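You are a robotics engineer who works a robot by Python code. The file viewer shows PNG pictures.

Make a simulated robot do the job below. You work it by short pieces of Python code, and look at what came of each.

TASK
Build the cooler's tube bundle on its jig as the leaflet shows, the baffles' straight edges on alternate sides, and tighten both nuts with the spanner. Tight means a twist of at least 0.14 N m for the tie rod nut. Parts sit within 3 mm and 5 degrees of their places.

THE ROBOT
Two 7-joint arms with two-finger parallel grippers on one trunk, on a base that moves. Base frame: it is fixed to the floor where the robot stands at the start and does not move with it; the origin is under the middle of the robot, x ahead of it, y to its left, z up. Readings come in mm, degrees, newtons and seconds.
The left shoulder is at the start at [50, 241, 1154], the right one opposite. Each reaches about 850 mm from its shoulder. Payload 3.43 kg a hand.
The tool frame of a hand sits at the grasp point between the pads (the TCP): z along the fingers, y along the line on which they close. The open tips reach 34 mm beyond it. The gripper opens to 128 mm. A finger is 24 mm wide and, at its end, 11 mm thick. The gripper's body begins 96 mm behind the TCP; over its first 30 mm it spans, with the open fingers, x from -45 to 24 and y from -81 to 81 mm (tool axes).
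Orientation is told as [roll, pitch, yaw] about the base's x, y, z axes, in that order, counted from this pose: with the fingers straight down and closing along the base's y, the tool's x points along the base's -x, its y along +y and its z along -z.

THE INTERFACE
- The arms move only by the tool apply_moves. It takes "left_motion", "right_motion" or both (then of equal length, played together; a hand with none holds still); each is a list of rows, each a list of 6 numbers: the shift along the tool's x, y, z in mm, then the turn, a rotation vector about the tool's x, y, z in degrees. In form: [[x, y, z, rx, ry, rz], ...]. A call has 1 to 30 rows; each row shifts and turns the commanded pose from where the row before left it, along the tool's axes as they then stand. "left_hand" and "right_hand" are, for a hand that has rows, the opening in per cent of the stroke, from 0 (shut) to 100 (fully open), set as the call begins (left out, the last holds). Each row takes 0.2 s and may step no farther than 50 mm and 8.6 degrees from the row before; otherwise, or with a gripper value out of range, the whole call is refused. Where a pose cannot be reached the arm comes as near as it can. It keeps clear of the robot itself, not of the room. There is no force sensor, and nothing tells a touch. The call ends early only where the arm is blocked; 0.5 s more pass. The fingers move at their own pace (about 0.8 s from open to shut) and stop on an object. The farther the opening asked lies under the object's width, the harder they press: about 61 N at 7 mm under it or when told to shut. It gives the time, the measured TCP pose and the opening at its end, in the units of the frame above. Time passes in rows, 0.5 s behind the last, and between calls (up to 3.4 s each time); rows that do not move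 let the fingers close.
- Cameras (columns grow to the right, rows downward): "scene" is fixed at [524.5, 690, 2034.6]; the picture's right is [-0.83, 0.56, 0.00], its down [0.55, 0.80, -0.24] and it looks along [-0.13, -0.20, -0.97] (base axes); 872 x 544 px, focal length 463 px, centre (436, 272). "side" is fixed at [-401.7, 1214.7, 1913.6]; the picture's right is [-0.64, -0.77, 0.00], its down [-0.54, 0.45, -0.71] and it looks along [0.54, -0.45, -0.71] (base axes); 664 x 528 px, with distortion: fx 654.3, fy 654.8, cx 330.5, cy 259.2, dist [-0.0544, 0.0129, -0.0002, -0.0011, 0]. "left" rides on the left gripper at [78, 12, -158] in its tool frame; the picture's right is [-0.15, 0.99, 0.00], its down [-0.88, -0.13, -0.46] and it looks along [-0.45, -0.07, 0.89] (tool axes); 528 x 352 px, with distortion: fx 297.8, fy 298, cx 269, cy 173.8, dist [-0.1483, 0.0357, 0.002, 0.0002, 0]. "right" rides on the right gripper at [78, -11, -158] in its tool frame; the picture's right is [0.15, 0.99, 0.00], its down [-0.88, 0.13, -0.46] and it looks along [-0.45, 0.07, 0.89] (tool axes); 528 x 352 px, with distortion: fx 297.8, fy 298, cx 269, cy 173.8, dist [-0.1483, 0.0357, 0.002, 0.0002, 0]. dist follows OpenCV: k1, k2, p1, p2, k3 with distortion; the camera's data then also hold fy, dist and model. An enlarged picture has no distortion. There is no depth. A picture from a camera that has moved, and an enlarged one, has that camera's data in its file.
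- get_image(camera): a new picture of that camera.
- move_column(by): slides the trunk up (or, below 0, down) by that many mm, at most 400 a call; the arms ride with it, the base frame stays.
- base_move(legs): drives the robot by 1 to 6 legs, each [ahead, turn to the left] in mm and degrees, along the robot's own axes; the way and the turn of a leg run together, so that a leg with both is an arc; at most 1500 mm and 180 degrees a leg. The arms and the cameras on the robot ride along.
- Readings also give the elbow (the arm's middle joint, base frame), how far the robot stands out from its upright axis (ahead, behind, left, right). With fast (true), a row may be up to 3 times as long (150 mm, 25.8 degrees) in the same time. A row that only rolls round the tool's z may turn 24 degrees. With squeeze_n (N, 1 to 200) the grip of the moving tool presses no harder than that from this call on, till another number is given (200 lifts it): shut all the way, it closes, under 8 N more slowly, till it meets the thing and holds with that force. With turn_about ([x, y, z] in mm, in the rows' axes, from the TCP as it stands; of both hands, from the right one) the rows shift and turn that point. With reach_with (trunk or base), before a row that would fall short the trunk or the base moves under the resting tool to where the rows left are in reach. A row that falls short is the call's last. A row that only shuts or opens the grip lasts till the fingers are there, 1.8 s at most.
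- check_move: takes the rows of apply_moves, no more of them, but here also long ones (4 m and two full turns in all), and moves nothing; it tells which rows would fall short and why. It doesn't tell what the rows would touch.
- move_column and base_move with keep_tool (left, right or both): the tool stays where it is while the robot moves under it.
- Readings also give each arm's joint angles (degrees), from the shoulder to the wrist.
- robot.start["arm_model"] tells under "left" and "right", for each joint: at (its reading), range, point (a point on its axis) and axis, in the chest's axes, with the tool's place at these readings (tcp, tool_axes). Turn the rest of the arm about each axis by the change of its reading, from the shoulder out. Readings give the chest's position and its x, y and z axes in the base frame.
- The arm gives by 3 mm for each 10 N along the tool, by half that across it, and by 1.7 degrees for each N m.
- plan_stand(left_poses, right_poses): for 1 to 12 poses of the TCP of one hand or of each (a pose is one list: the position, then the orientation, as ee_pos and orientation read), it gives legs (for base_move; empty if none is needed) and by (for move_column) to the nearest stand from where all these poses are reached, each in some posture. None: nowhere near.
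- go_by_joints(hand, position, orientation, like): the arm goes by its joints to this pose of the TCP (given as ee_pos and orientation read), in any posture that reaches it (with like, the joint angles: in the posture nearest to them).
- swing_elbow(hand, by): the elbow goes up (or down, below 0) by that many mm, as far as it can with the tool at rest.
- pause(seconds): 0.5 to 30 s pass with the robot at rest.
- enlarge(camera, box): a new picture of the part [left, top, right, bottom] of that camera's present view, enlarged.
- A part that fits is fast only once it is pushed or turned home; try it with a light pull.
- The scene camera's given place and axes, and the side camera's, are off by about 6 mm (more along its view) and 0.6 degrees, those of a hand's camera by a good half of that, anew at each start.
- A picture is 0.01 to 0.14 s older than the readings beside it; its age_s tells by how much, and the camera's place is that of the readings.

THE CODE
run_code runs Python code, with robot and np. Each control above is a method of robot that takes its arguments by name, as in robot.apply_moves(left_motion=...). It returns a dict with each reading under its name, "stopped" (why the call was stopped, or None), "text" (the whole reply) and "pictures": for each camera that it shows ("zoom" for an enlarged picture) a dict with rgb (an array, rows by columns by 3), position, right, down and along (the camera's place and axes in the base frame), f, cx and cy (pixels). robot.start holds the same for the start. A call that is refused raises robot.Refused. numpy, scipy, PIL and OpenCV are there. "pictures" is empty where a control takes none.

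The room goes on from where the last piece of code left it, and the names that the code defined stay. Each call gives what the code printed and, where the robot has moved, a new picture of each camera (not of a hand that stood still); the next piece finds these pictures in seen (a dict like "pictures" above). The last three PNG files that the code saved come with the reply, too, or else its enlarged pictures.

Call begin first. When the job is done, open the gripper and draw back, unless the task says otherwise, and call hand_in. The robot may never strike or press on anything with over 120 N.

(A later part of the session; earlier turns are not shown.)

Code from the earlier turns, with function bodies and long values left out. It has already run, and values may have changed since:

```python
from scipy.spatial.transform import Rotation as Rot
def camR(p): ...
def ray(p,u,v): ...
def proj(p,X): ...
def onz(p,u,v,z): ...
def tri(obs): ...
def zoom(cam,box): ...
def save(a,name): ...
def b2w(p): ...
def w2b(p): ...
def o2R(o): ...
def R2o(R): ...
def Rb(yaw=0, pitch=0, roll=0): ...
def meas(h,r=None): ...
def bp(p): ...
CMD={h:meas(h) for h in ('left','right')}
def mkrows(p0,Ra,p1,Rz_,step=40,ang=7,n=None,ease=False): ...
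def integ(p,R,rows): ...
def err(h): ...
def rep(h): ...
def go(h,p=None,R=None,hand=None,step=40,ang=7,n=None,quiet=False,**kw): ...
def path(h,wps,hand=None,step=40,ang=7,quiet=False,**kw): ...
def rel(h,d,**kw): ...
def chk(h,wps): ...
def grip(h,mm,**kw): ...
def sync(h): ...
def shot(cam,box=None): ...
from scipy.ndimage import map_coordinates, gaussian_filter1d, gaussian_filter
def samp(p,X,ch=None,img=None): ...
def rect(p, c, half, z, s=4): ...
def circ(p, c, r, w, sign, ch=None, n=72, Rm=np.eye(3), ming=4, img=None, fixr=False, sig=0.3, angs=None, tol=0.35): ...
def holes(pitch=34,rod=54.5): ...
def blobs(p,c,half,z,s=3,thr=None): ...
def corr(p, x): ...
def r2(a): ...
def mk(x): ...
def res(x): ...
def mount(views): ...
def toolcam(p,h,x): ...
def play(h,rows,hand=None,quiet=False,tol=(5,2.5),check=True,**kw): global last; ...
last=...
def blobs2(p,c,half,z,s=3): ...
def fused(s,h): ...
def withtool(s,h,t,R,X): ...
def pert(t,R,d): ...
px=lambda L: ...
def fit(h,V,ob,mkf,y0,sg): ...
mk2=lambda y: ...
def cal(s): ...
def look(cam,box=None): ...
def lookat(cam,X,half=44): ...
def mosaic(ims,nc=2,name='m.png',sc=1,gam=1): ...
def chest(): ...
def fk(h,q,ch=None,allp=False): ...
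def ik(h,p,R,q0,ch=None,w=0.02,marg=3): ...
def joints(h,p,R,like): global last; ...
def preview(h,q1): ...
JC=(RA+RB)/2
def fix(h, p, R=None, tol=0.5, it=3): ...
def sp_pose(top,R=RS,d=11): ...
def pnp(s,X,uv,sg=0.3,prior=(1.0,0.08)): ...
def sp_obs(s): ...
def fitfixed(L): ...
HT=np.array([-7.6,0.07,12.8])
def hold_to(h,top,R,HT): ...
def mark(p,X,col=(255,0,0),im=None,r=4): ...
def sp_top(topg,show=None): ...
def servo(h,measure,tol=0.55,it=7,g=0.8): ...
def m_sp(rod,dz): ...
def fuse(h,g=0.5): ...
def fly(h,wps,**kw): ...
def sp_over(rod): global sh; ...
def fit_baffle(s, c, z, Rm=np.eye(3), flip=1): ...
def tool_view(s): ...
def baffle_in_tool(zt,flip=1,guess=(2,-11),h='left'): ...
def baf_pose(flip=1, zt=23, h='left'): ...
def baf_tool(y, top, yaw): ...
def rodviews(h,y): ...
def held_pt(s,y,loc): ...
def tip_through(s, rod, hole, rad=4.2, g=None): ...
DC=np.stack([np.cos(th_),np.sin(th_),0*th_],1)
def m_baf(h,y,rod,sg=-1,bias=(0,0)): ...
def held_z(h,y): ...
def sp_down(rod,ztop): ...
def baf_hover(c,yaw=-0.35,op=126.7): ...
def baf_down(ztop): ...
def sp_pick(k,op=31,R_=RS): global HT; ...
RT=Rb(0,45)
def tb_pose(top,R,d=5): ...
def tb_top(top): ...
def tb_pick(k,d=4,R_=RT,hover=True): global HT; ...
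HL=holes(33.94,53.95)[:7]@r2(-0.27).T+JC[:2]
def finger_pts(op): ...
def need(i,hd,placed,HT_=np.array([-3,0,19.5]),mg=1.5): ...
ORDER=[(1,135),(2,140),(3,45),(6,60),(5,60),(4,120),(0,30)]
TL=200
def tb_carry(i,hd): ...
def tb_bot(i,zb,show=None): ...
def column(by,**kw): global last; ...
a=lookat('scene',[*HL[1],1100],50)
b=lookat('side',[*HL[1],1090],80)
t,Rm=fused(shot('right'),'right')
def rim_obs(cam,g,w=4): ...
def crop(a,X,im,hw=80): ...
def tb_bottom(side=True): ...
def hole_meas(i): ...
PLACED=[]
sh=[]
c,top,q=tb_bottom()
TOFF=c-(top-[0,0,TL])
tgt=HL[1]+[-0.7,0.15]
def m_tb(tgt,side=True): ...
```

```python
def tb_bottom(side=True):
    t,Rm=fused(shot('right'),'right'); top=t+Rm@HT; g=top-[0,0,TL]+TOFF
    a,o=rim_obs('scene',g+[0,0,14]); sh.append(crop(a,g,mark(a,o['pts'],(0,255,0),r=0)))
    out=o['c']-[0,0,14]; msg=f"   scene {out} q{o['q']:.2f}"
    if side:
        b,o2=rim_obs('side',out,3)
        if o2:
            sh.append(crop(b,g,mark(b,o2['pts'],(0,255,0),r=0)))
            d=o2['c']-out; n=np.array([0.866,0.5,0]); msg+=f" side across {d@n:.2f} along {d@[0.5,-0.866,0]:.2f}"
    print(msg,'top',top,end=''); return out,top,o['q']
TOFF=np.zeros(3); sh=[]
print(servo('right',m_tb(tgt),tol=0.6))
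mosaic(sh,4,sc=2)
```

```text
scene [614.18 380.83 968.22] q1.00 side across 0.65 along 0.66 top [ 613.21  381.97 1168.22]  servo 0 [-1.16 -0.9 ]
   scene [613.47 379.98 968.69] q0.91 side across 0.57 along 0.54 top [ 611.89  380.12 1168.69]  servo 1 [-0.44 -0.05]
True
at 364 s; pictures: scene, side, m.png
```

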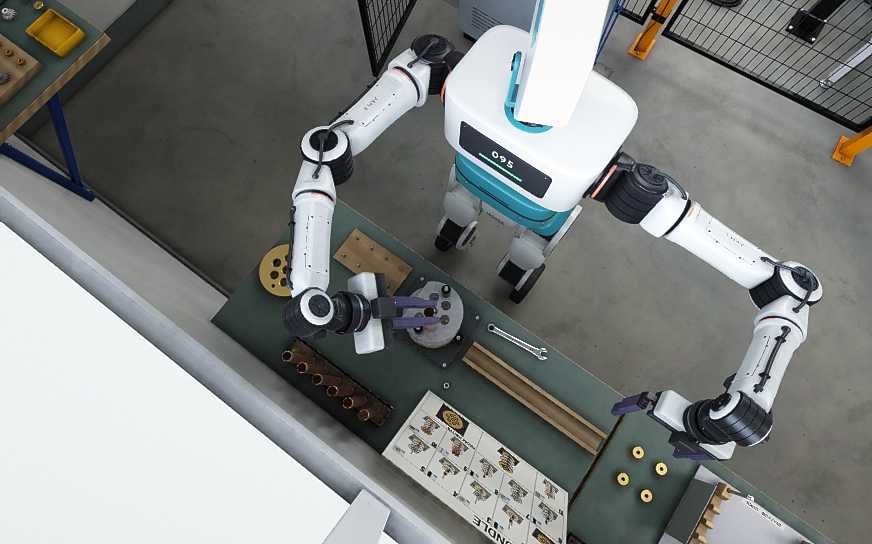

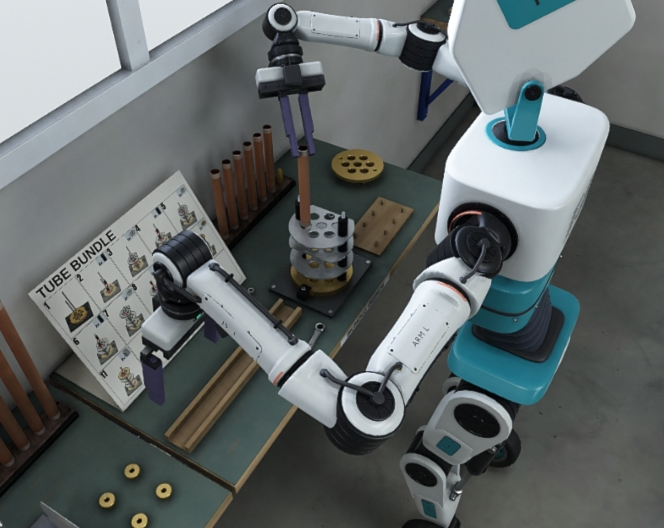

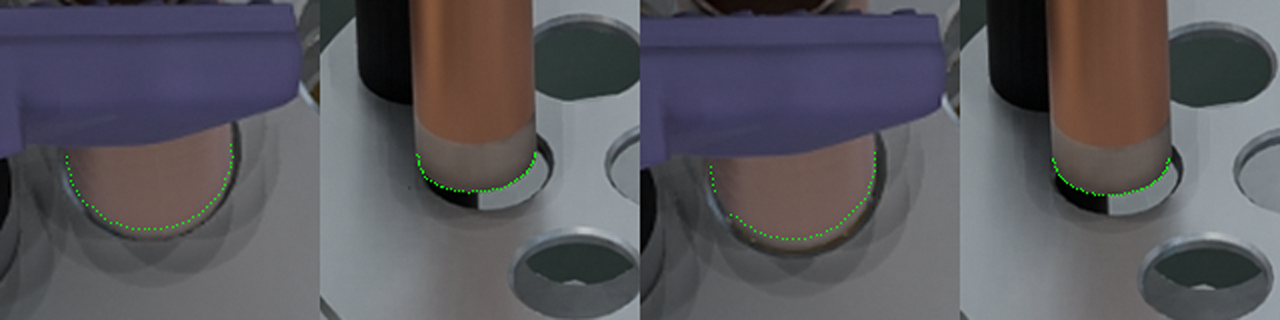

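```python
def tb_ztop():
    t,Rm=fused(shot('right'),'right'); return (t+Rm@HT)
def tb_slip():
    s,o=tb_top(tb_ztop()); t,R=s['T']; return np.linalg.norm(R.T@(o['c']-t)-HT)
def tb_step(zb,step,dxy=(0,0)):
    z0=tb_ztop()[2]-TL; e0=err('right')[0]
    rel('right',[*dxy,zb-z0],step=step,quiet=True,tol=(9,2.5))
    e,a=err('right'); top=tb_ztop(); sl=tb_slip()
    print('bottom',round(top[2]-TL,1),'want',zb,'top xy',top[:2],'err',e,a,'slip',round(sl,1))
    return top[2]-TL-zb,sl
fuse('right',0.7)
rel('right',[-0.7,-0.4,0],n=1,quiet=True)
for zb,st in ((956,4),(923,12),(910,4),(877,12),(864,4),(833,12)):
    d,sl=tb_step(zb,st)
    if d>3 or sl>2.5: print('caught'); break
b=lookat('side',[*JC[:2],940],75); mosaic([b],1,gam=0.7)
```

```text
bottom 957.0 want 956 top xy [610.91 381.09] err [0.6  0.79 0.59] [-0.16 -0.13 -0.14] slip 0.6
bottom 924.6 want 923 top xy [610.87 381.33] err [1.25 1.41 2.36] [-0.04 -0.11 -0.01] slip 0.6
bottom 909.5 want 910 top xy [609.54 380.36] err [-0.59  0.16  1.42] [ 0.09 -0.38  0.01] slip 0.6
bottom 877.0 want 877 top xy [610.06 379.87] err [-0.49 -0.72  2.48] [ 0.09 -0.38  0.01] slip 0.6
bottom 863.4 want 864 top xy [609.55 381.46] err [-1.01  1.06  0.72] [ 0.08 -0.09 -0.08] slip 0.5
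bottom 832.6 want 833 top xy [610.25 380.65] err [ 0.07 -0.08 -0.21] [ 0.11  0.04 -0.11] slip 0.5
at 372 s; pictures: scene, right, side, m.png
```

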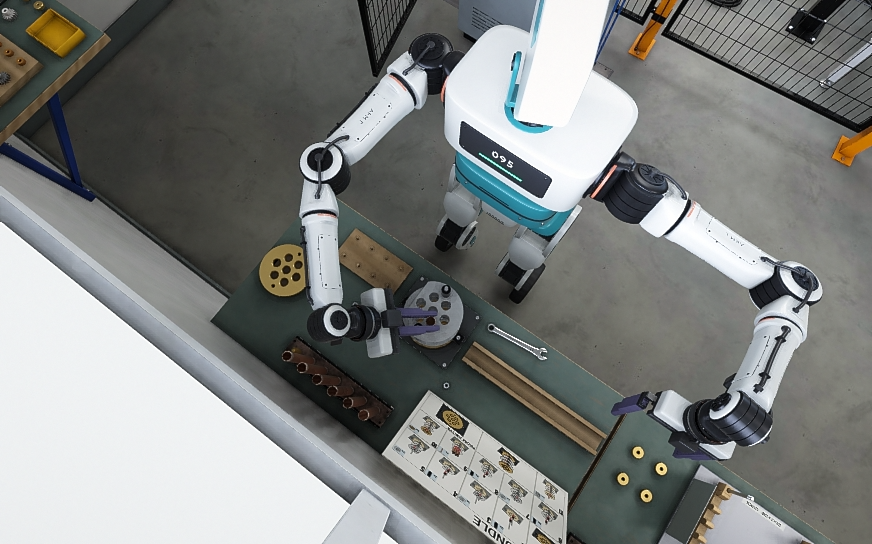

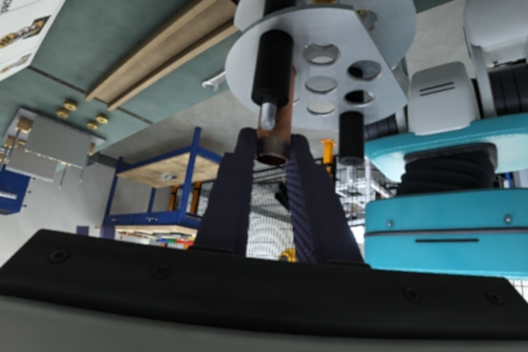

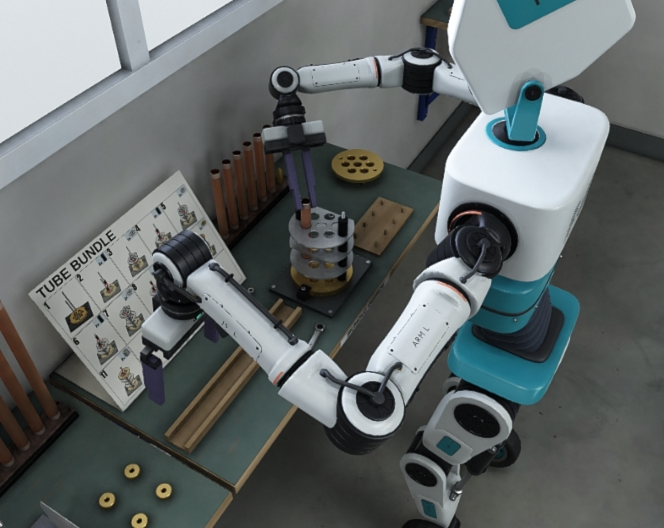

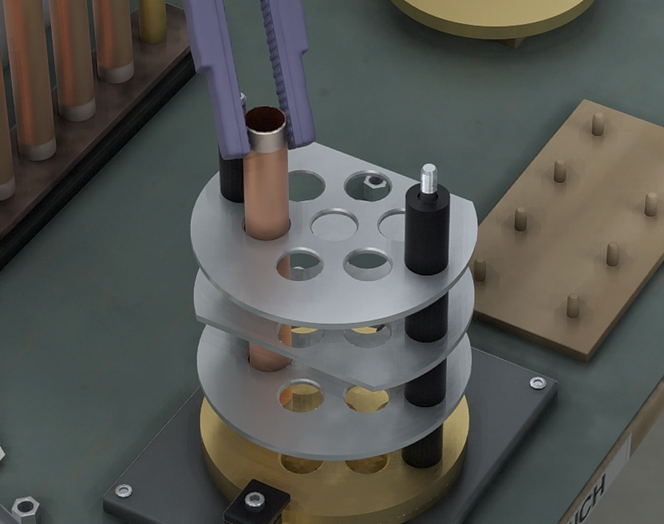

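```python
for zb,st in ((824,4),(820,3),(817,3),(814,3)):
    d,sl=tb_step(zb,st)
    if d>2 or sl>2: print('stopped by seat'); break
```

```text
bottom 823.6 want 824 top xy [610.58 380.12] err [-0.15  0.22  0.75] [ 0.11  0.04 -0.11] slip 0.5
bottom 820.3 want 820 top xy [610.38 379.96] err [ 0.24 -0.78 -0.13] [ 0.16 -0.01 -0.08] slip 0.5
bottom 818.0 want 817 top xy [610.25 380.03] err [ 0.68 -0.73  0.94] [ 0.16 -0.01 -0.08] slip 0.5
bottom 817.2 want 814 top xy [610.74 380.65] err [ 0.6  -0.06  4.39] [ 0.13  0.16 -0.04] slip 0.5
stopped by seat
at 375 s; pictures: scene, right, side, 882_zoom.png, 888_zoom.png, 894_zoom.png
```

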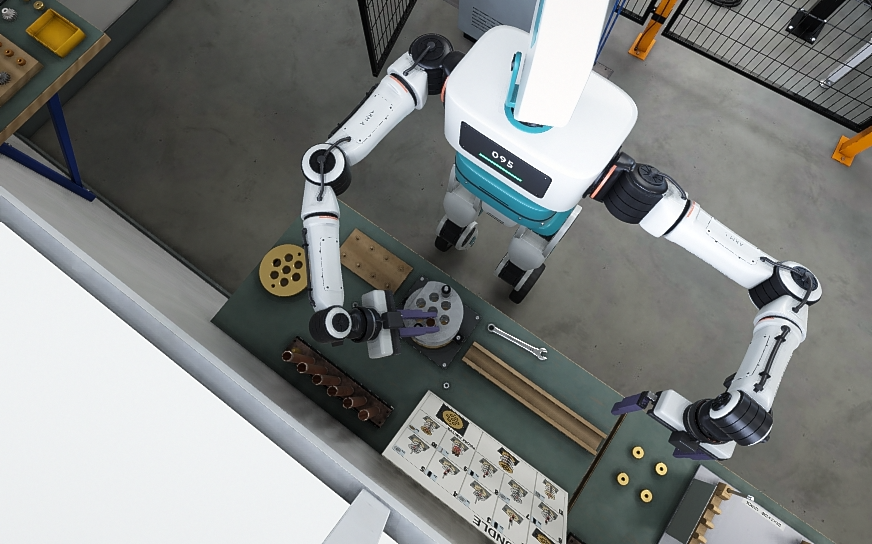

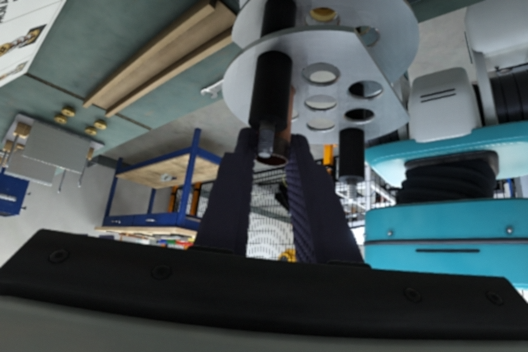

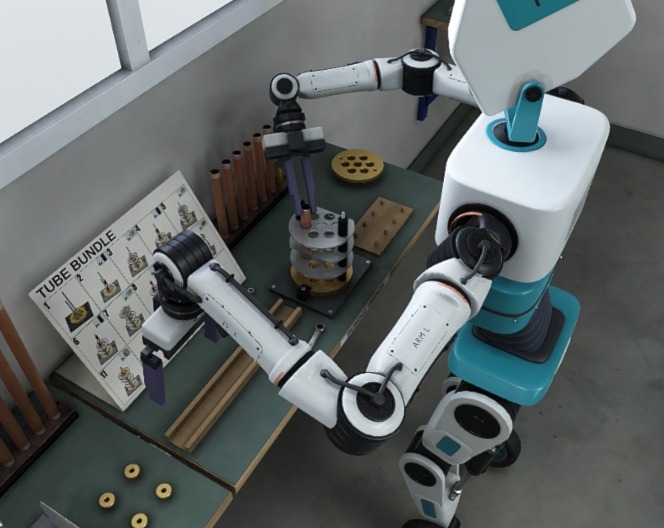

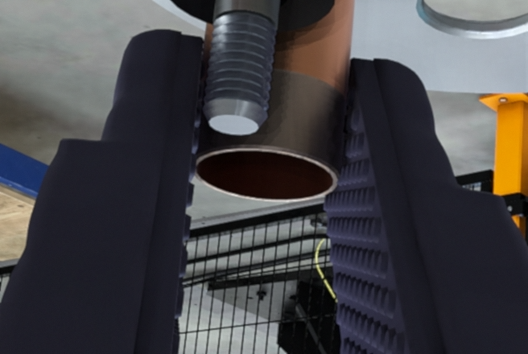

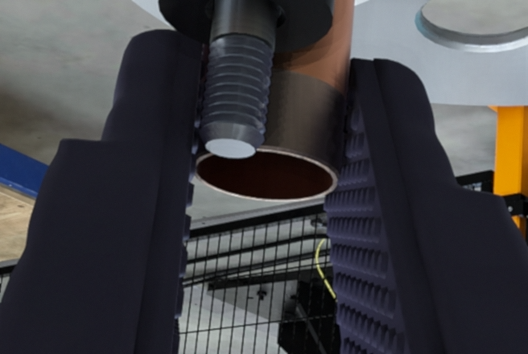

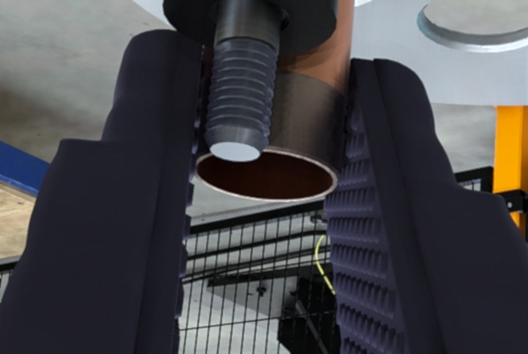

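```python
def tb_release():
    e,_=err('right')
    if e[2]>2: rel('right',[0,0,e[2]-1],n=1,quiet=True,tol=(9,2.5))
    grip('right',26,quiet=True,tol=(9,2.5))
    rel('right',[0,0,30],step=10,quiet=True,tol=(9,2.5))
    fly('right',[(CMD['right'][0]+[0,0,45],None)],quiet=True)
def tb_leave():
    R=CMD['right'][1]; p=CMD['right'][0]
    fly('right',[([p[0]+60,p[1]-110,1120],Rb(45,45)),([760,200,1110],RT)],quiet=True)
def tube_tops(ids):
    a=lookat('scene',[*JC[:2],1017],50); b=lookat('side',[*JC[:2],1000],55); out={}
    for i in ids:
        o=circ(a,[*HL[i],1017.5],9.7,2.2,1,ch=0,ming=5); o2=circ(b,[*o['c'][:2],1017.5],9.7,3,1,ch=0,ming=5,fixr=True)
        X,e=tri([(a,*proj(a,o['c'])[0]),(b,*proj(b,o2['c'])[0])]); out[i]=X
        print(i,'off',o['c'][:2]-HL[i],'z',round(X[2],1),'q',round(o['q'],2),round(o2['q'],2),round(e[0],1))
    return a,b,out
tb_release(); tb_leave(); PLACED.append(1)
a,b,_=tube_tops(PLACED)
def tb_fetch(k,i,hd):
    global TOFF,sh
    tgt=hole_meas(i); print('hole off',tgt-HL[i])
    tb_pick(k)
    rel('right',[0,0,25],step=10,quiet=True); rel('right',[0,0,40],step=15,quiet=True)
    tb_carry(i,hd)
    TOFF=np.zeros(3); sh=[]
    c,top,q=tb_bottom(False); print(); assert q>0.35
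    TOFF=c-(top-[0,0,TL]); assert np.linalg.norm(TOFF)<6
    tgt=tgt+[-0.3,-0.2]
    rel('right',np.r_[tgt-c[:2],972-c[2]],step=15,quiet=True)
    return servo('right',m_tb(tgt),tol=0.6)
ok=tb_fetch('t2',*ORDER[1]); print(ok)
mosaic(sh,4,sc=2)
```

```text
1 off [-1.01 -0.53] z 1017.8 q 1.0 1.0 0.4
hole off [-0.84 -0.  ]
to go [ 13.18  -1.79 -38.41] 9.9
before [-3.93  1.79 18.09] 1.0
before [-3.7   0.19 18.7 ]
right cmd [ 839.9  168.5 1029.1] err [-0.1  0.5 -0. ] [ 0.1 -0.  -0. ] open 20.8 q [109, 25, -123, 84, 63, -46, 76] chest z 1218.7 
HT [-3.64  0.29 18.52] 1.0
right cmd [ 596.6  387.  1250.5] err [-0.9 -1.2 -0.4] [0.2 0.1 0.1] open 20.8 q [108, -1, -81, 38, 143, -110, -83] chest z 1218.7 
   scene [ 585.86  394.64 1040.39] q0.80 top [ 582.79  395.46 1240.39]
   scene [586.18 398.23 970.67] q0.76 side across -2.33 along 1.42 top [ 581.29  397.38 1170.67]  servo 0 [-2.91 -1.54]
   scene [582.17 395.95 970.33] q0.96 side across 0.27 along 1.31 top [ 578.83  396.88 1170.33]  servo 1 [1.1  0.73]
   scene [581.57 396.04 970.32] q1.00 side across 0.69 along 1.87 top [ 579.09  396.87 1170.32]  servo 2 [1.7  0.65]
   scene [586.11 398.26 970.55] q0.76 side across -2.01 along 1.54 top [ 581.19  397.5  1170.55]  servo 3 [-2.83 -1.57]
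   scene [581.92 395.04 969.83] q1.00 side across 0.66 along 1.92 top [ 578.68  395.76 1169.83]  servo 4 [1.35 1.64]
   scene [582.35 395.56 970.15] q1.00 side across 0.91 along 1.56 top [ 579.15  396.42 1170.15]  servo 5 [0.92 1.12]
   scene [586.15 398.25 970.72] q0.87 side across -2.81 along 0.56 top [ 579.99  399.25 1170.72]  servo 6 [-2.88 -1.56]
False
at 402 s; pictures: scene, right, side, m.png
```

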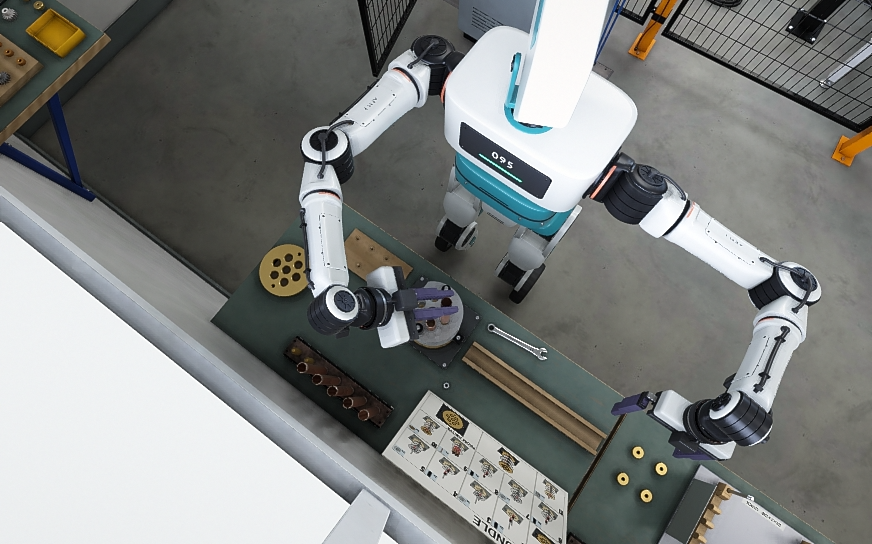

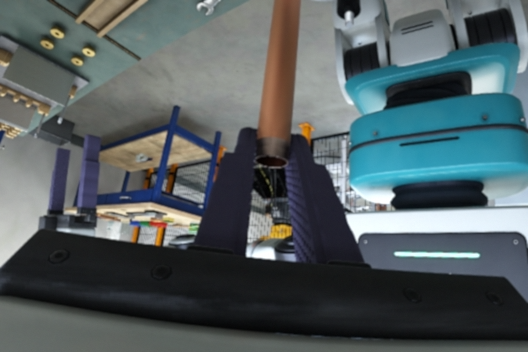

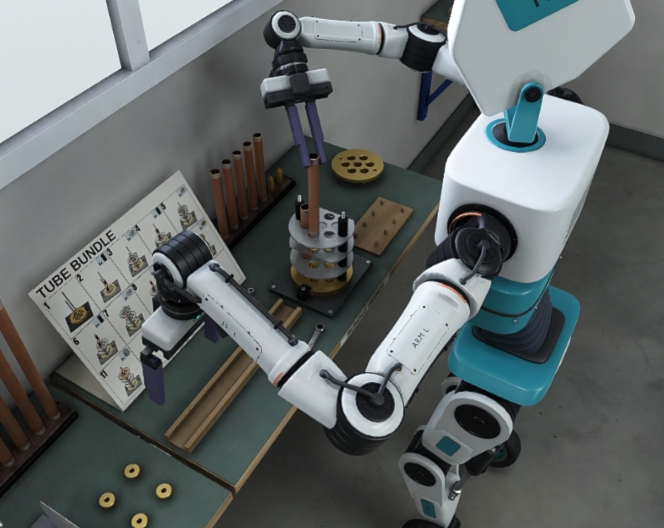

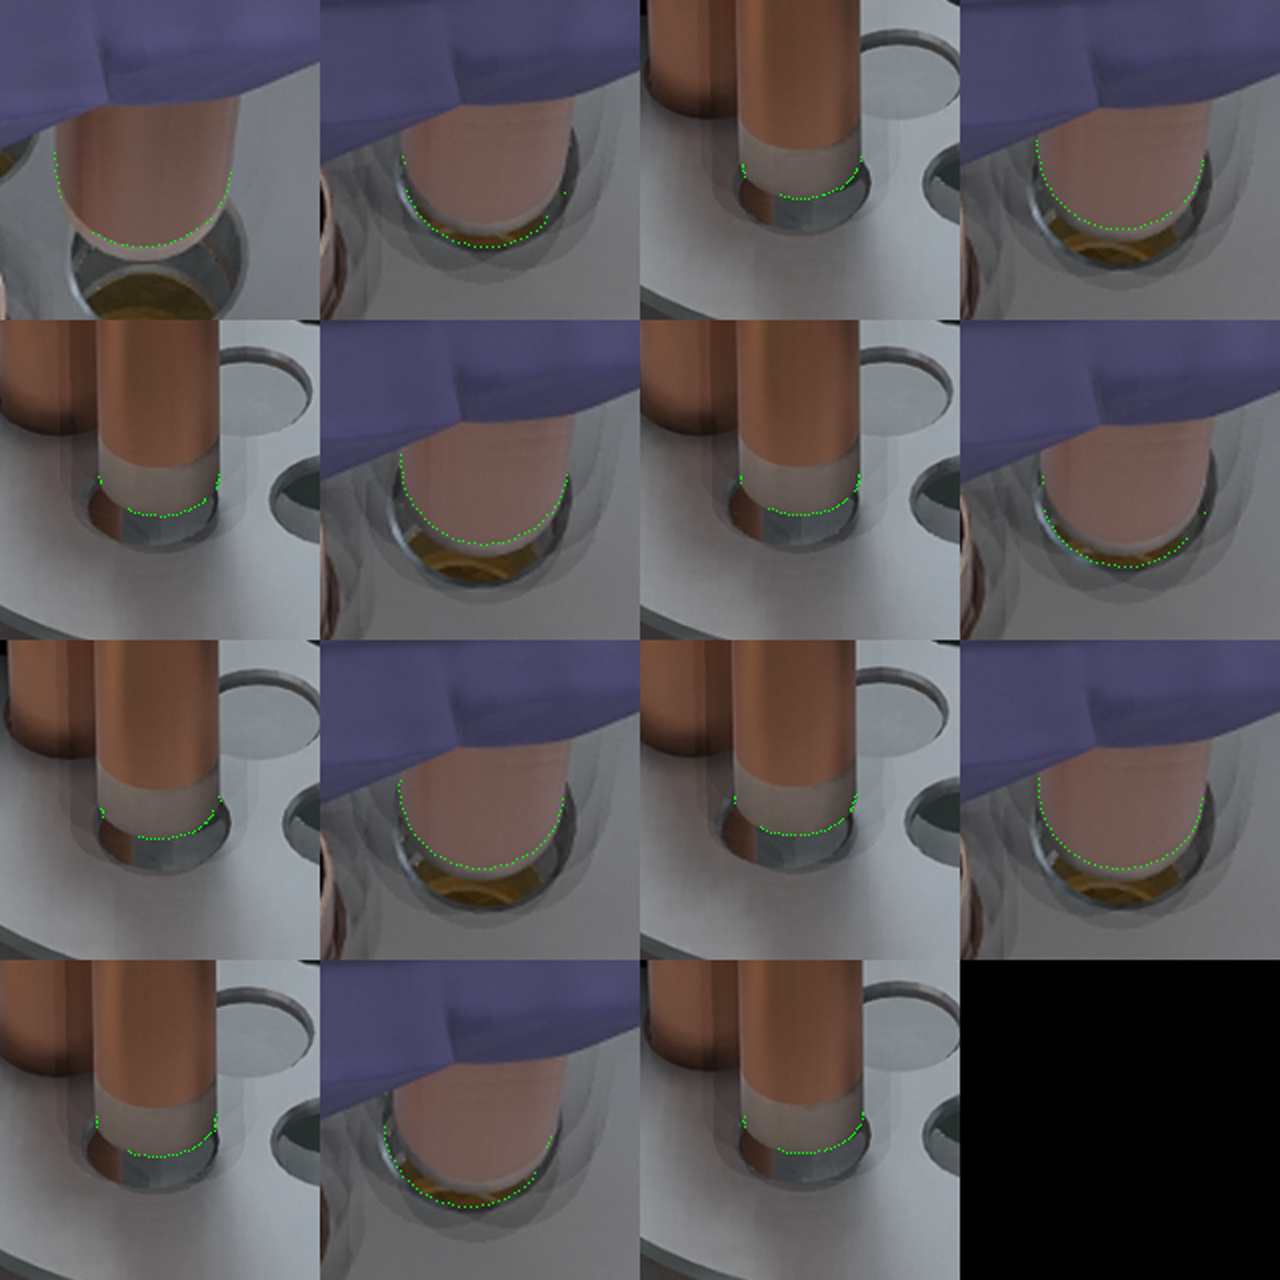

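```python
def rim_obs(cam,g,w=4):
    a=lookat(cam,g,50 if cam=='scene' else 55); im=a['rgb'].astype(float)
    ch=gaussian_filter(np.clip(im[...,0]-im[...,1]-0.4*np.clip(im[...,1]-im[...,2],0,99),0,99),0.7)
    d=a['position']-g; a0=np.degrees(np.arctan2(d[1],d[0]))
    o=circ(a,g,10.9,w,-1,img=ch,angs=a0+np.arange(-88,89,4),ming=1.5,fixr=True,tol=0.5)
    if o: o=circ(a,o['c'],10.9,1.3,-1,img=ch,angs=a0+np.arange(-88,89,4),ming=1.5,fixr=True,tol=0.4)
    return a,o
def tb_bottom(side=True):
    t,Rm=fused(shot('right'),'right'); top=t+Rm@HT; g=top-[0,0,TL]+TOFF
    a,o=rim_obs('scene',g+[0,0,14]); sh.append(crop(a,g,mark(a,o['pts'],(0,255,0),r=0)))
    out=o['c']-[0,0,14]; msg=f"   scene {out} q{o['q']:.2f}"
    if side:
        b,o2=rim_obs('side',out+[0,0,14],3)
        if o2:
            sh.append(crop(b,g,mark(b,o2['pts'],(0,255,0),r=0)))
            d=o2['c']-out; n=np.array([0.866,0.5,0]); msg+=f" side across {d@n:.2f} along {d@[0.5,-0.866,0]:.2f} q{o2['q']:.2f}"
            if o2['q']>0.7 and abs(d@n)<1.6: out=out+0.5*(d@n)*n
    print(msg,end=''); return out,top,o['q']
sh=[]; tgt=HL[2]+[-0.84,0]
ok=servo('right',m_tb(tgt),tol=0.65)
mosaic(sh,4,sc=2)
def tb_insert(zlast=817.5):
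    fuse('right',0.7)
    for zb,st in ((956,4),(923,12),(910,4),(877,12),(864,4),(836,12),(zlast,4)):
        if zb<zlast: continue
        d,sl=tb_step(zb,st)
        if (d>3.2 or sl>3): print('caught'); return False
    return True
if ok: print(tb_insert())
```

```text
scene [581.39 396.34 971.  ] q1.00 side across 0.57 along -1.96 q1.00  servo 0 [1.94 0.41]
   scene [583.66 396.74 970.68] q1.00 side across 0.41 along -2.04 q1.00  servo 1 [-0.26  0.05]
bottom 957.8 want 956 top xy [579.76 396.45] err [ 0.48 -0.54  1.57] [ 0.04  0.01 -0.05] slip 0.6
bottom 921.6 want 923 top xy [580.11 396.7 ] err [ 0.8  -1.4  -0.56] [-0.04 -0.19  0.18] slip 0.6
bottom 910.3 want 910 top xy [580.59 397.13] err [ 1.52 -0.6   0.26] [-0.03 -0.07  0.15] slip 0.6
bottom 878.2 want 877 top xy [580.29 397.79] err [1.01 0.33 1.6 ] [-0.15 -0.1   0.32] slip 0.6
bottom 864.1 want 864 top xy [580.7  396.72] err [ 0.88 -0.9   1.26] [ 0.07 -0.28 -0.06] slip 0.6
bottom 835.8 want 836 top xy [580.06 397.43] err [ 0.45 -0.32  1.72] [-0.03 -0.07 -0.05] slip 0.6
bottom 817.8 want 817.5 top xy [579.88 397.91] err [0.92 0.36 0.86] [-0.09 -0.14  0.15] slip 0.6
True
at 411 s; pictures: scene, right, side, m.png
```

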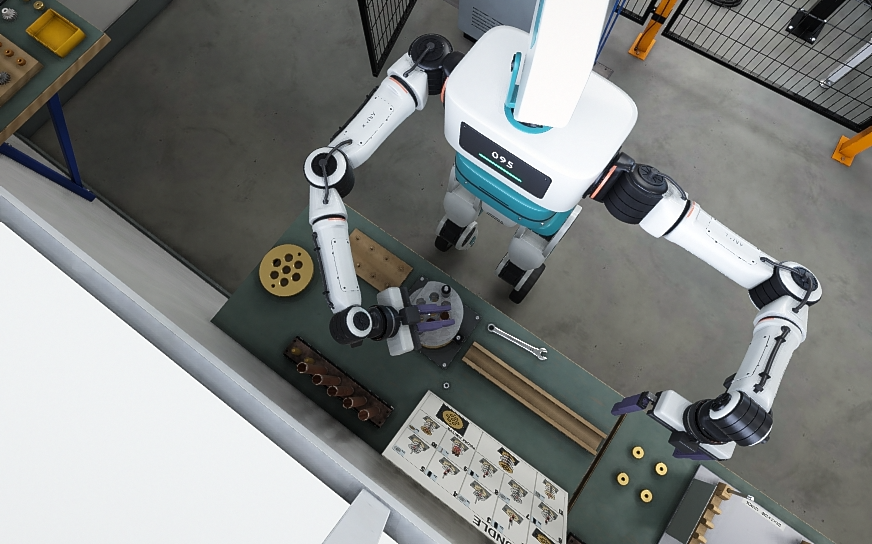

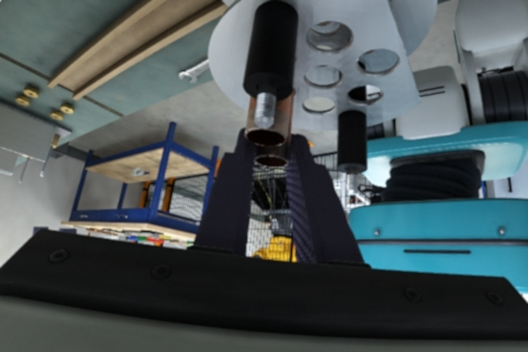

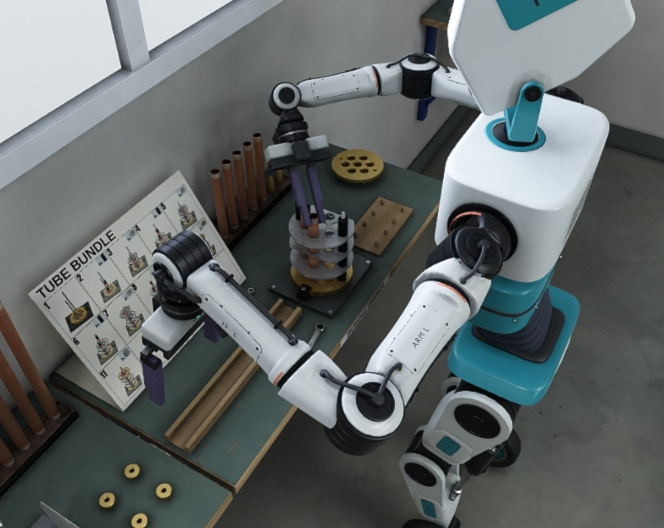

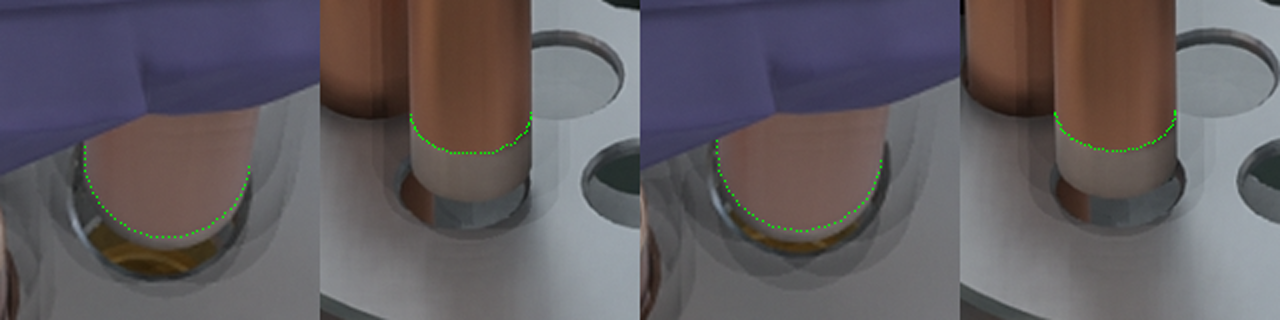

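```python
tb_release(); tb_leave(); PLACED.append(2)
a,b,_=tube_tops(PLACED)
ok=tb_fetch('t3',*ORDER[2]); print(ok)
mosaic(sh,4,sc=2)
if ok: ok=tb_insert(); print(ok)
```

```text
1 off [-1.   -0.54] z 1017.8 q 1.0 1.0 0.4
2 off [-1.14 -0.13] z 1017.9 q 1.0 1.0 0.4
hole off [-0.87 -0.21]
to go [ 11.93  -2.04 -36.86] 9.87
before [-4.63  1.64 20.51] 1.0
before [-5.16  0.51 20.84]
right cmd [ 840.1  210.  1030. ] err [-2.5  1.   0.1] [-0.1  0.2 -0.1] open 20.9 q [108, 19, -123, 82, 64, -48, 80] chest z 1219.6 
HT [-5.09  0.27 20.94] 1.0
right cmd [ 542.1  366.9 1251.2] err [-1.5 -2.4 -1.5] [-0.   0.   0.3] open 20.9 q [141, 30, -100, 121, 102, -51, 53] chest z 1219.5 
   scene [ 551.43  376.1  1038.78] q0.98
   scene [553.09 381.22 970.63] q1.00 side across 0.77 along -0.43 q1.00  servo 0 [ 0.35 -1.77]
   scene [553.37 379.87 971.54] q1.00 side across 0.65 along -2.29 q1.00  servo 1 [ 0.11 -0.39]
True
bottom 955.7 want 956 top xy [554.74 380.21] err [ 0.18 -1.04 -0.23] [0.17 0.13 0.16] slip 0.2
bottom 920.4 want 923 top xy [554.66 381.19] err [-0.34 -0.42 -4.06] [-0.17  0.07  0.07] slip 0.2
bottom 912.5 want 910 top xy [554.11 382.12] err [-0.47  1.86 -0.76] [-0.08 -0.12 -0.1 ] slip 0.2
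bottom 876.0 want 877 top xy [556.07 381.18] err [ 1.54  0.06 -1.68] [0.05 0.15 0.09] slip 0.2
bottom 865.6 want 864 top xy [555.23 380.99] err [ 0.93 -0.14  0.09] [0.05 0.15 0.09] slip 0.3
bottom 833.5 want 836 top xy [554.96 381.07] err [-0.1  -0.62 -3.03] [-0.03 -0.07  0.07] slip 0.3
bottom 819.9 want 817.5 top xy [555.19 381.89] err [ 0.36  2.09 -1.08] [-0.    0.1   0.22] slip 0.3
True
at 442 s; pictures: scene, right, side, m.png
```

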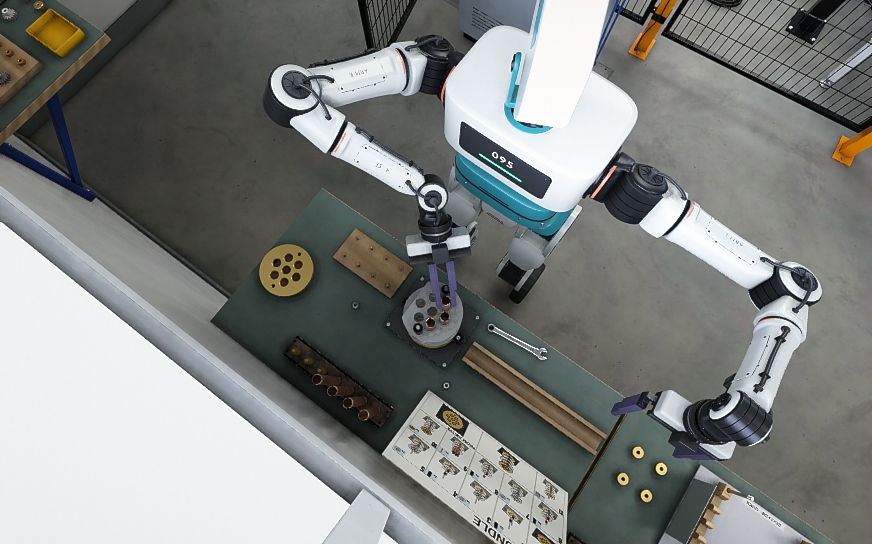

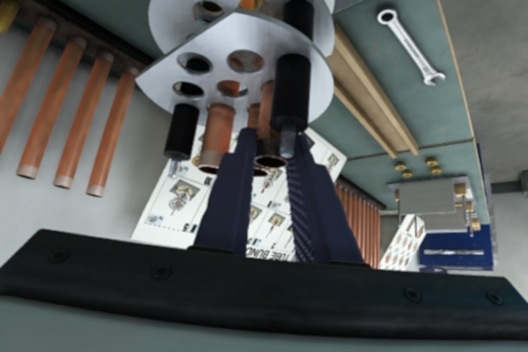

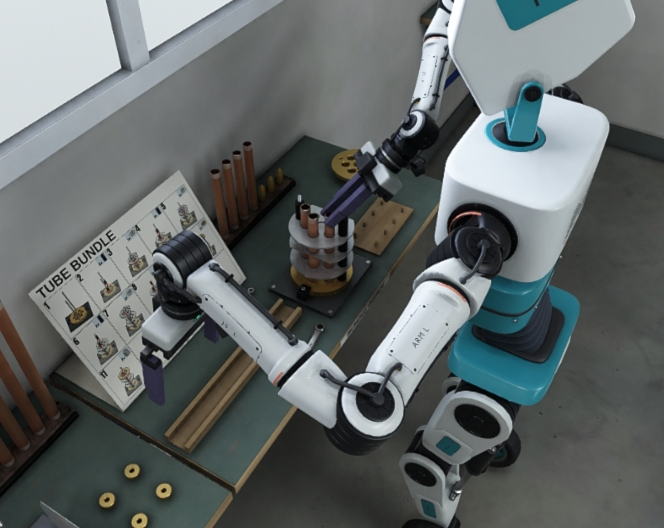

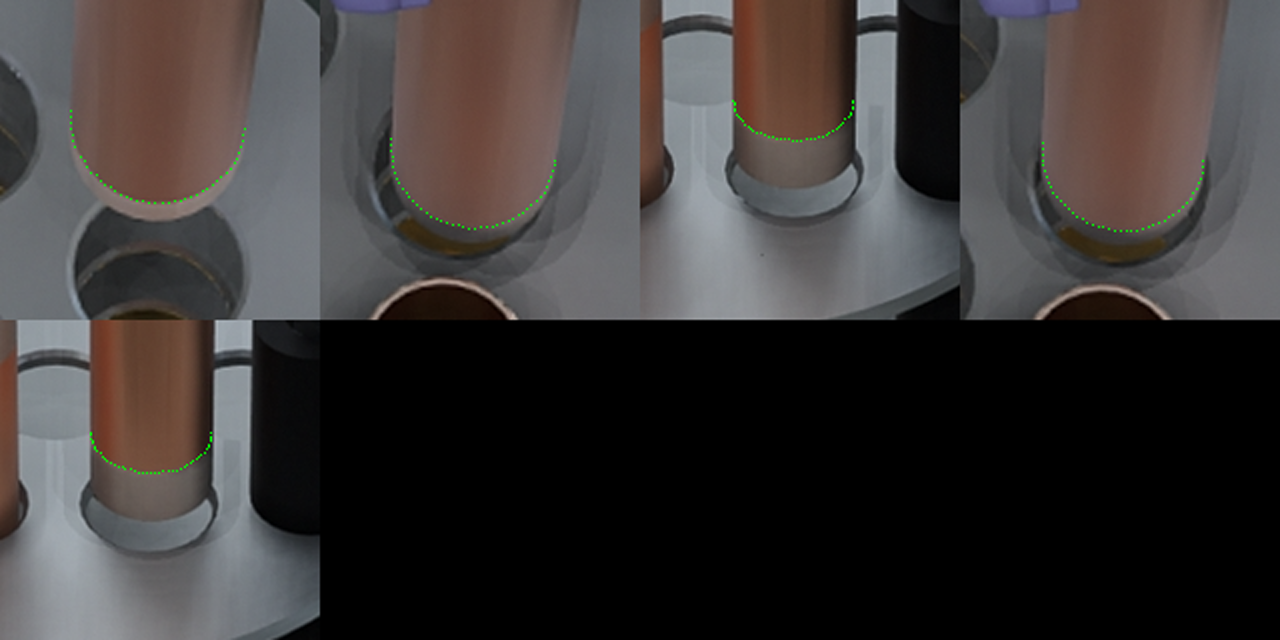

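```python
def tb_fetch(k,i,hd):
    global TOFF,sh
    tgt=hole_meas(i); print('hole off',tgt-HL[i])
    tb_pick(k)
    rel('right',[0,0,25],step=10,quiet=True); rel('right',[0,0,40],step=15,quiet=True)
    tb_carry(i,hd)
    TOFF=np.zeros(3); sh=[]
    c,top,q=tb_bottom(False); print(); assert q>0.35
    TOFF=c-(top-[0,0,TL]); assert np.linalg.norm(TOFF)<6
    tgt=tgt+[-0.3,-0.2]
    rel('right',np.r_[tgt-c[:2],972-c[2]],step=15,quiet=True)
    return servo('right',m_tb(tgt,False),tol=0.65)
tb_release(); tb_leave(); PLACED.append(3)
a,b,_=tube_tops(PLACED)
ok=tb_fetch('t4',*ORDER[3]); print(ok)
mosaic(sh,4,sc=2)
if ok: ok=tb_insert(); print(ok)
```

```text
1 off [-1.01 -0.53] z 1017.8 q 1.0 1.0 0.4
2 off [-1.15 -0.34] z 1017.9 q 1.0 1.0 0.4
3 off [-0.81 -0.51] z 1018.0 q 1.0 1.0 0.4
hole off [-0.27 -0.89]
to go [ 11.8    1.2  -35.88] 9.94
before [-3.36  0.3  20.47] 1.0
right cmd [ 840.5  252.  1030.5] err [-2.   1.1  0.1] [ 0.   0.1 -0. ] open 20.6 q [109, 12, -124, 78, 66, -49, 82] chest z 1218.1 
HT [-3.49  0.17 20.49] 1.0
right cmd [ 605.2  331.1 1252. ] err [-1.7 -1.3 -1. ] [-0.1 -0.2  0. ] open 20.6 q [126, 38, -94, 109, 113, -54, 14] chest z 1219.2 
   scene [ 611.25  341.52 1039.55] q1.00
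   scene [613.03 346.78 970.85] q1.00  servo 0 [-0.03 -2.03]
   scene [612.68 345.2  970.4 ] q1.00  servo 1 [ 0.32 -0.44]
True
bottom 956.0 want 956 top xy [611.62 348.47] err [-1.78  0.23 -0.91] [-0.03 -0.11 -0.1 ] slip 0.2
bottom 926.3 want 923 top xy [611.29 348.36] err [-2.28  0.63  2.94] [-0.22 -0.25 -0.01] slip 0.2
caught
False
at 463 s; pictures: scene, right, side, m.png
```

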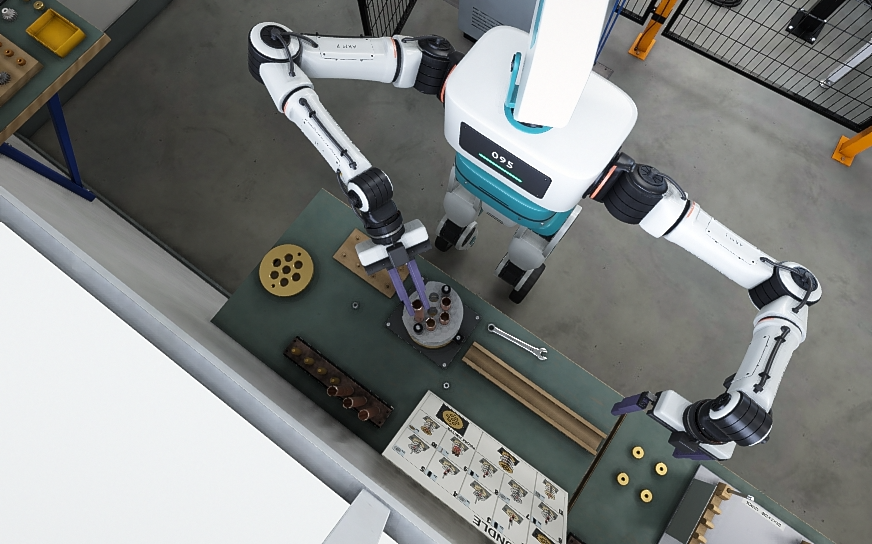

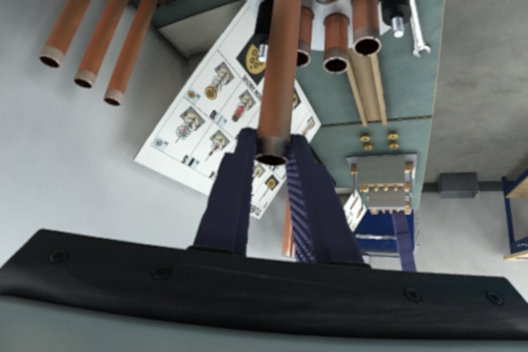

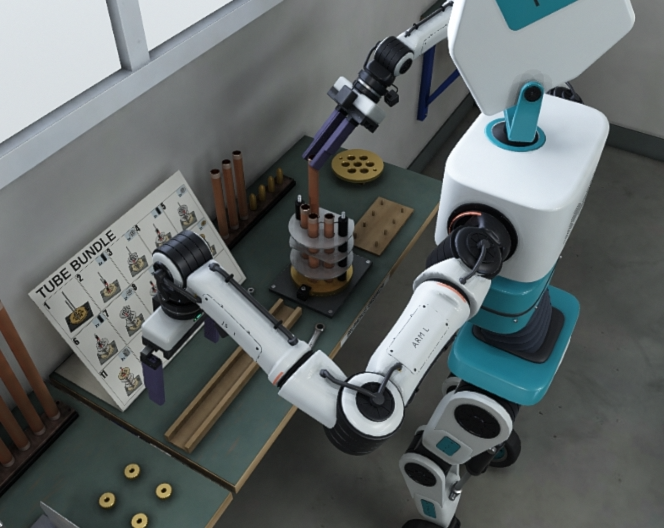

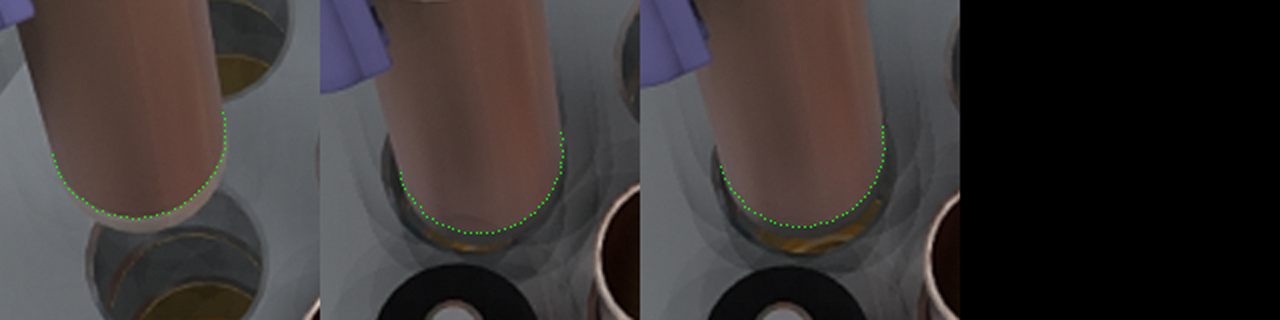

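```python
def tb_top_scene():
    top=tb_ztop(); a=lookat('scene',top,50)
    o=circ(a,top,9.7,4.5,1,ch=0,ming=5,fixr=True); o=circ(a,o['c'],9.7,1.3,1,ch=0,ming=5)
    sh.append(crop(a,top,mark(a,o['pts'],(0,255,0),r=0))); return o['c'],o['q']
def tb_plumb(low):
    # turn the tool about the point 'low' on the tube so that the tube stands plumb
    c,q=tb_top_scene(); d=c-low; print('lean',d[:2],'over',round(d[2]),'q',round(q,2))
    if q<0.5: return
    ax=np.cross(d/np.linalg.norm(d),[0,0,1]); Q=Rot.from_rotvec(ax).as_matrix(); assert np.degrees(np.linalg.norm(ax))<2.5
    if np.degrees(np.linalg.norm(ax))>0.3:
        p,R=CMD['right']; go('right',low+Q@(p-low),Q@R,n=2,quiet=True)
last=robot.pause(seconds=0.5); rep('right')
sh=[]; tb_plumb(np.array([*(HL[6]+[-0.3,-0.8]),962.6])); print(tb_top_scene())
def tb_insert(zlast=817.5,start=0):
    fuse('right',0.7)
    for zb,st in ((956,4),(923,10),(910,4),(877,10),(864,4),(836,10),(zlast,4))[start:]:
        if zb<zlast: continue
        d,sl=tb_step(zb,st)
        if (d>4 or sl>3): print('caught'); return False
    return True
ok=tb_insert(start=1); print(ok)
mosaic(sh,4,sc=2)
```

```text
right cmd [ 606.2  333.3 1135. ] err [-0.9 -0.5  1.8] [-0.   0.1 -0.1] open 20.6 q [119, 39, -105, 119, 95, -40, 23] chest z 1218.3 
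lean [-2.02  0.38] over 162 q 1.0
(array([ 612.94,  345.45, 1125.16]), np.float64(0.9861111111111112))
bottom 922.8 want 923 top xy [614.6 347.8] err [ 1.07 -0.29 -0.  ] [-0.05  0.05 -0.02] slip 0.3
bottom 910.6 want 910 top xy [614.83 347.94] err [0.45 0.04 1.15] [ 0.03 -0.   -0.02] slip 0.3
bottom 874.9 want 877 top xy [615.12 347.17] err [ 2.04 -1.71 -0.1 ] [ 0.03 -0.   -0.02] slip 0.2
bottom 865.3 want 864 top xy [615.09 346.99] err [ 1.56 -2.17 -0.44] [ 0.16  0.01 -0.14] slip 0.3
bottom 833.4 want 836 top xy [612.82 347.55] err [-0.26 -0.44 -2.63] [ 0.1  -0.29 -0.03] slip 0.3
bottom 821.2 want 817.5 top xy [613.07 347.74] err [-0.37  0.13  1.31] [-0.13 -0.48 -0.11] slip 0.3
True
at 471 s; pictures: scene, right, side, m.png
```

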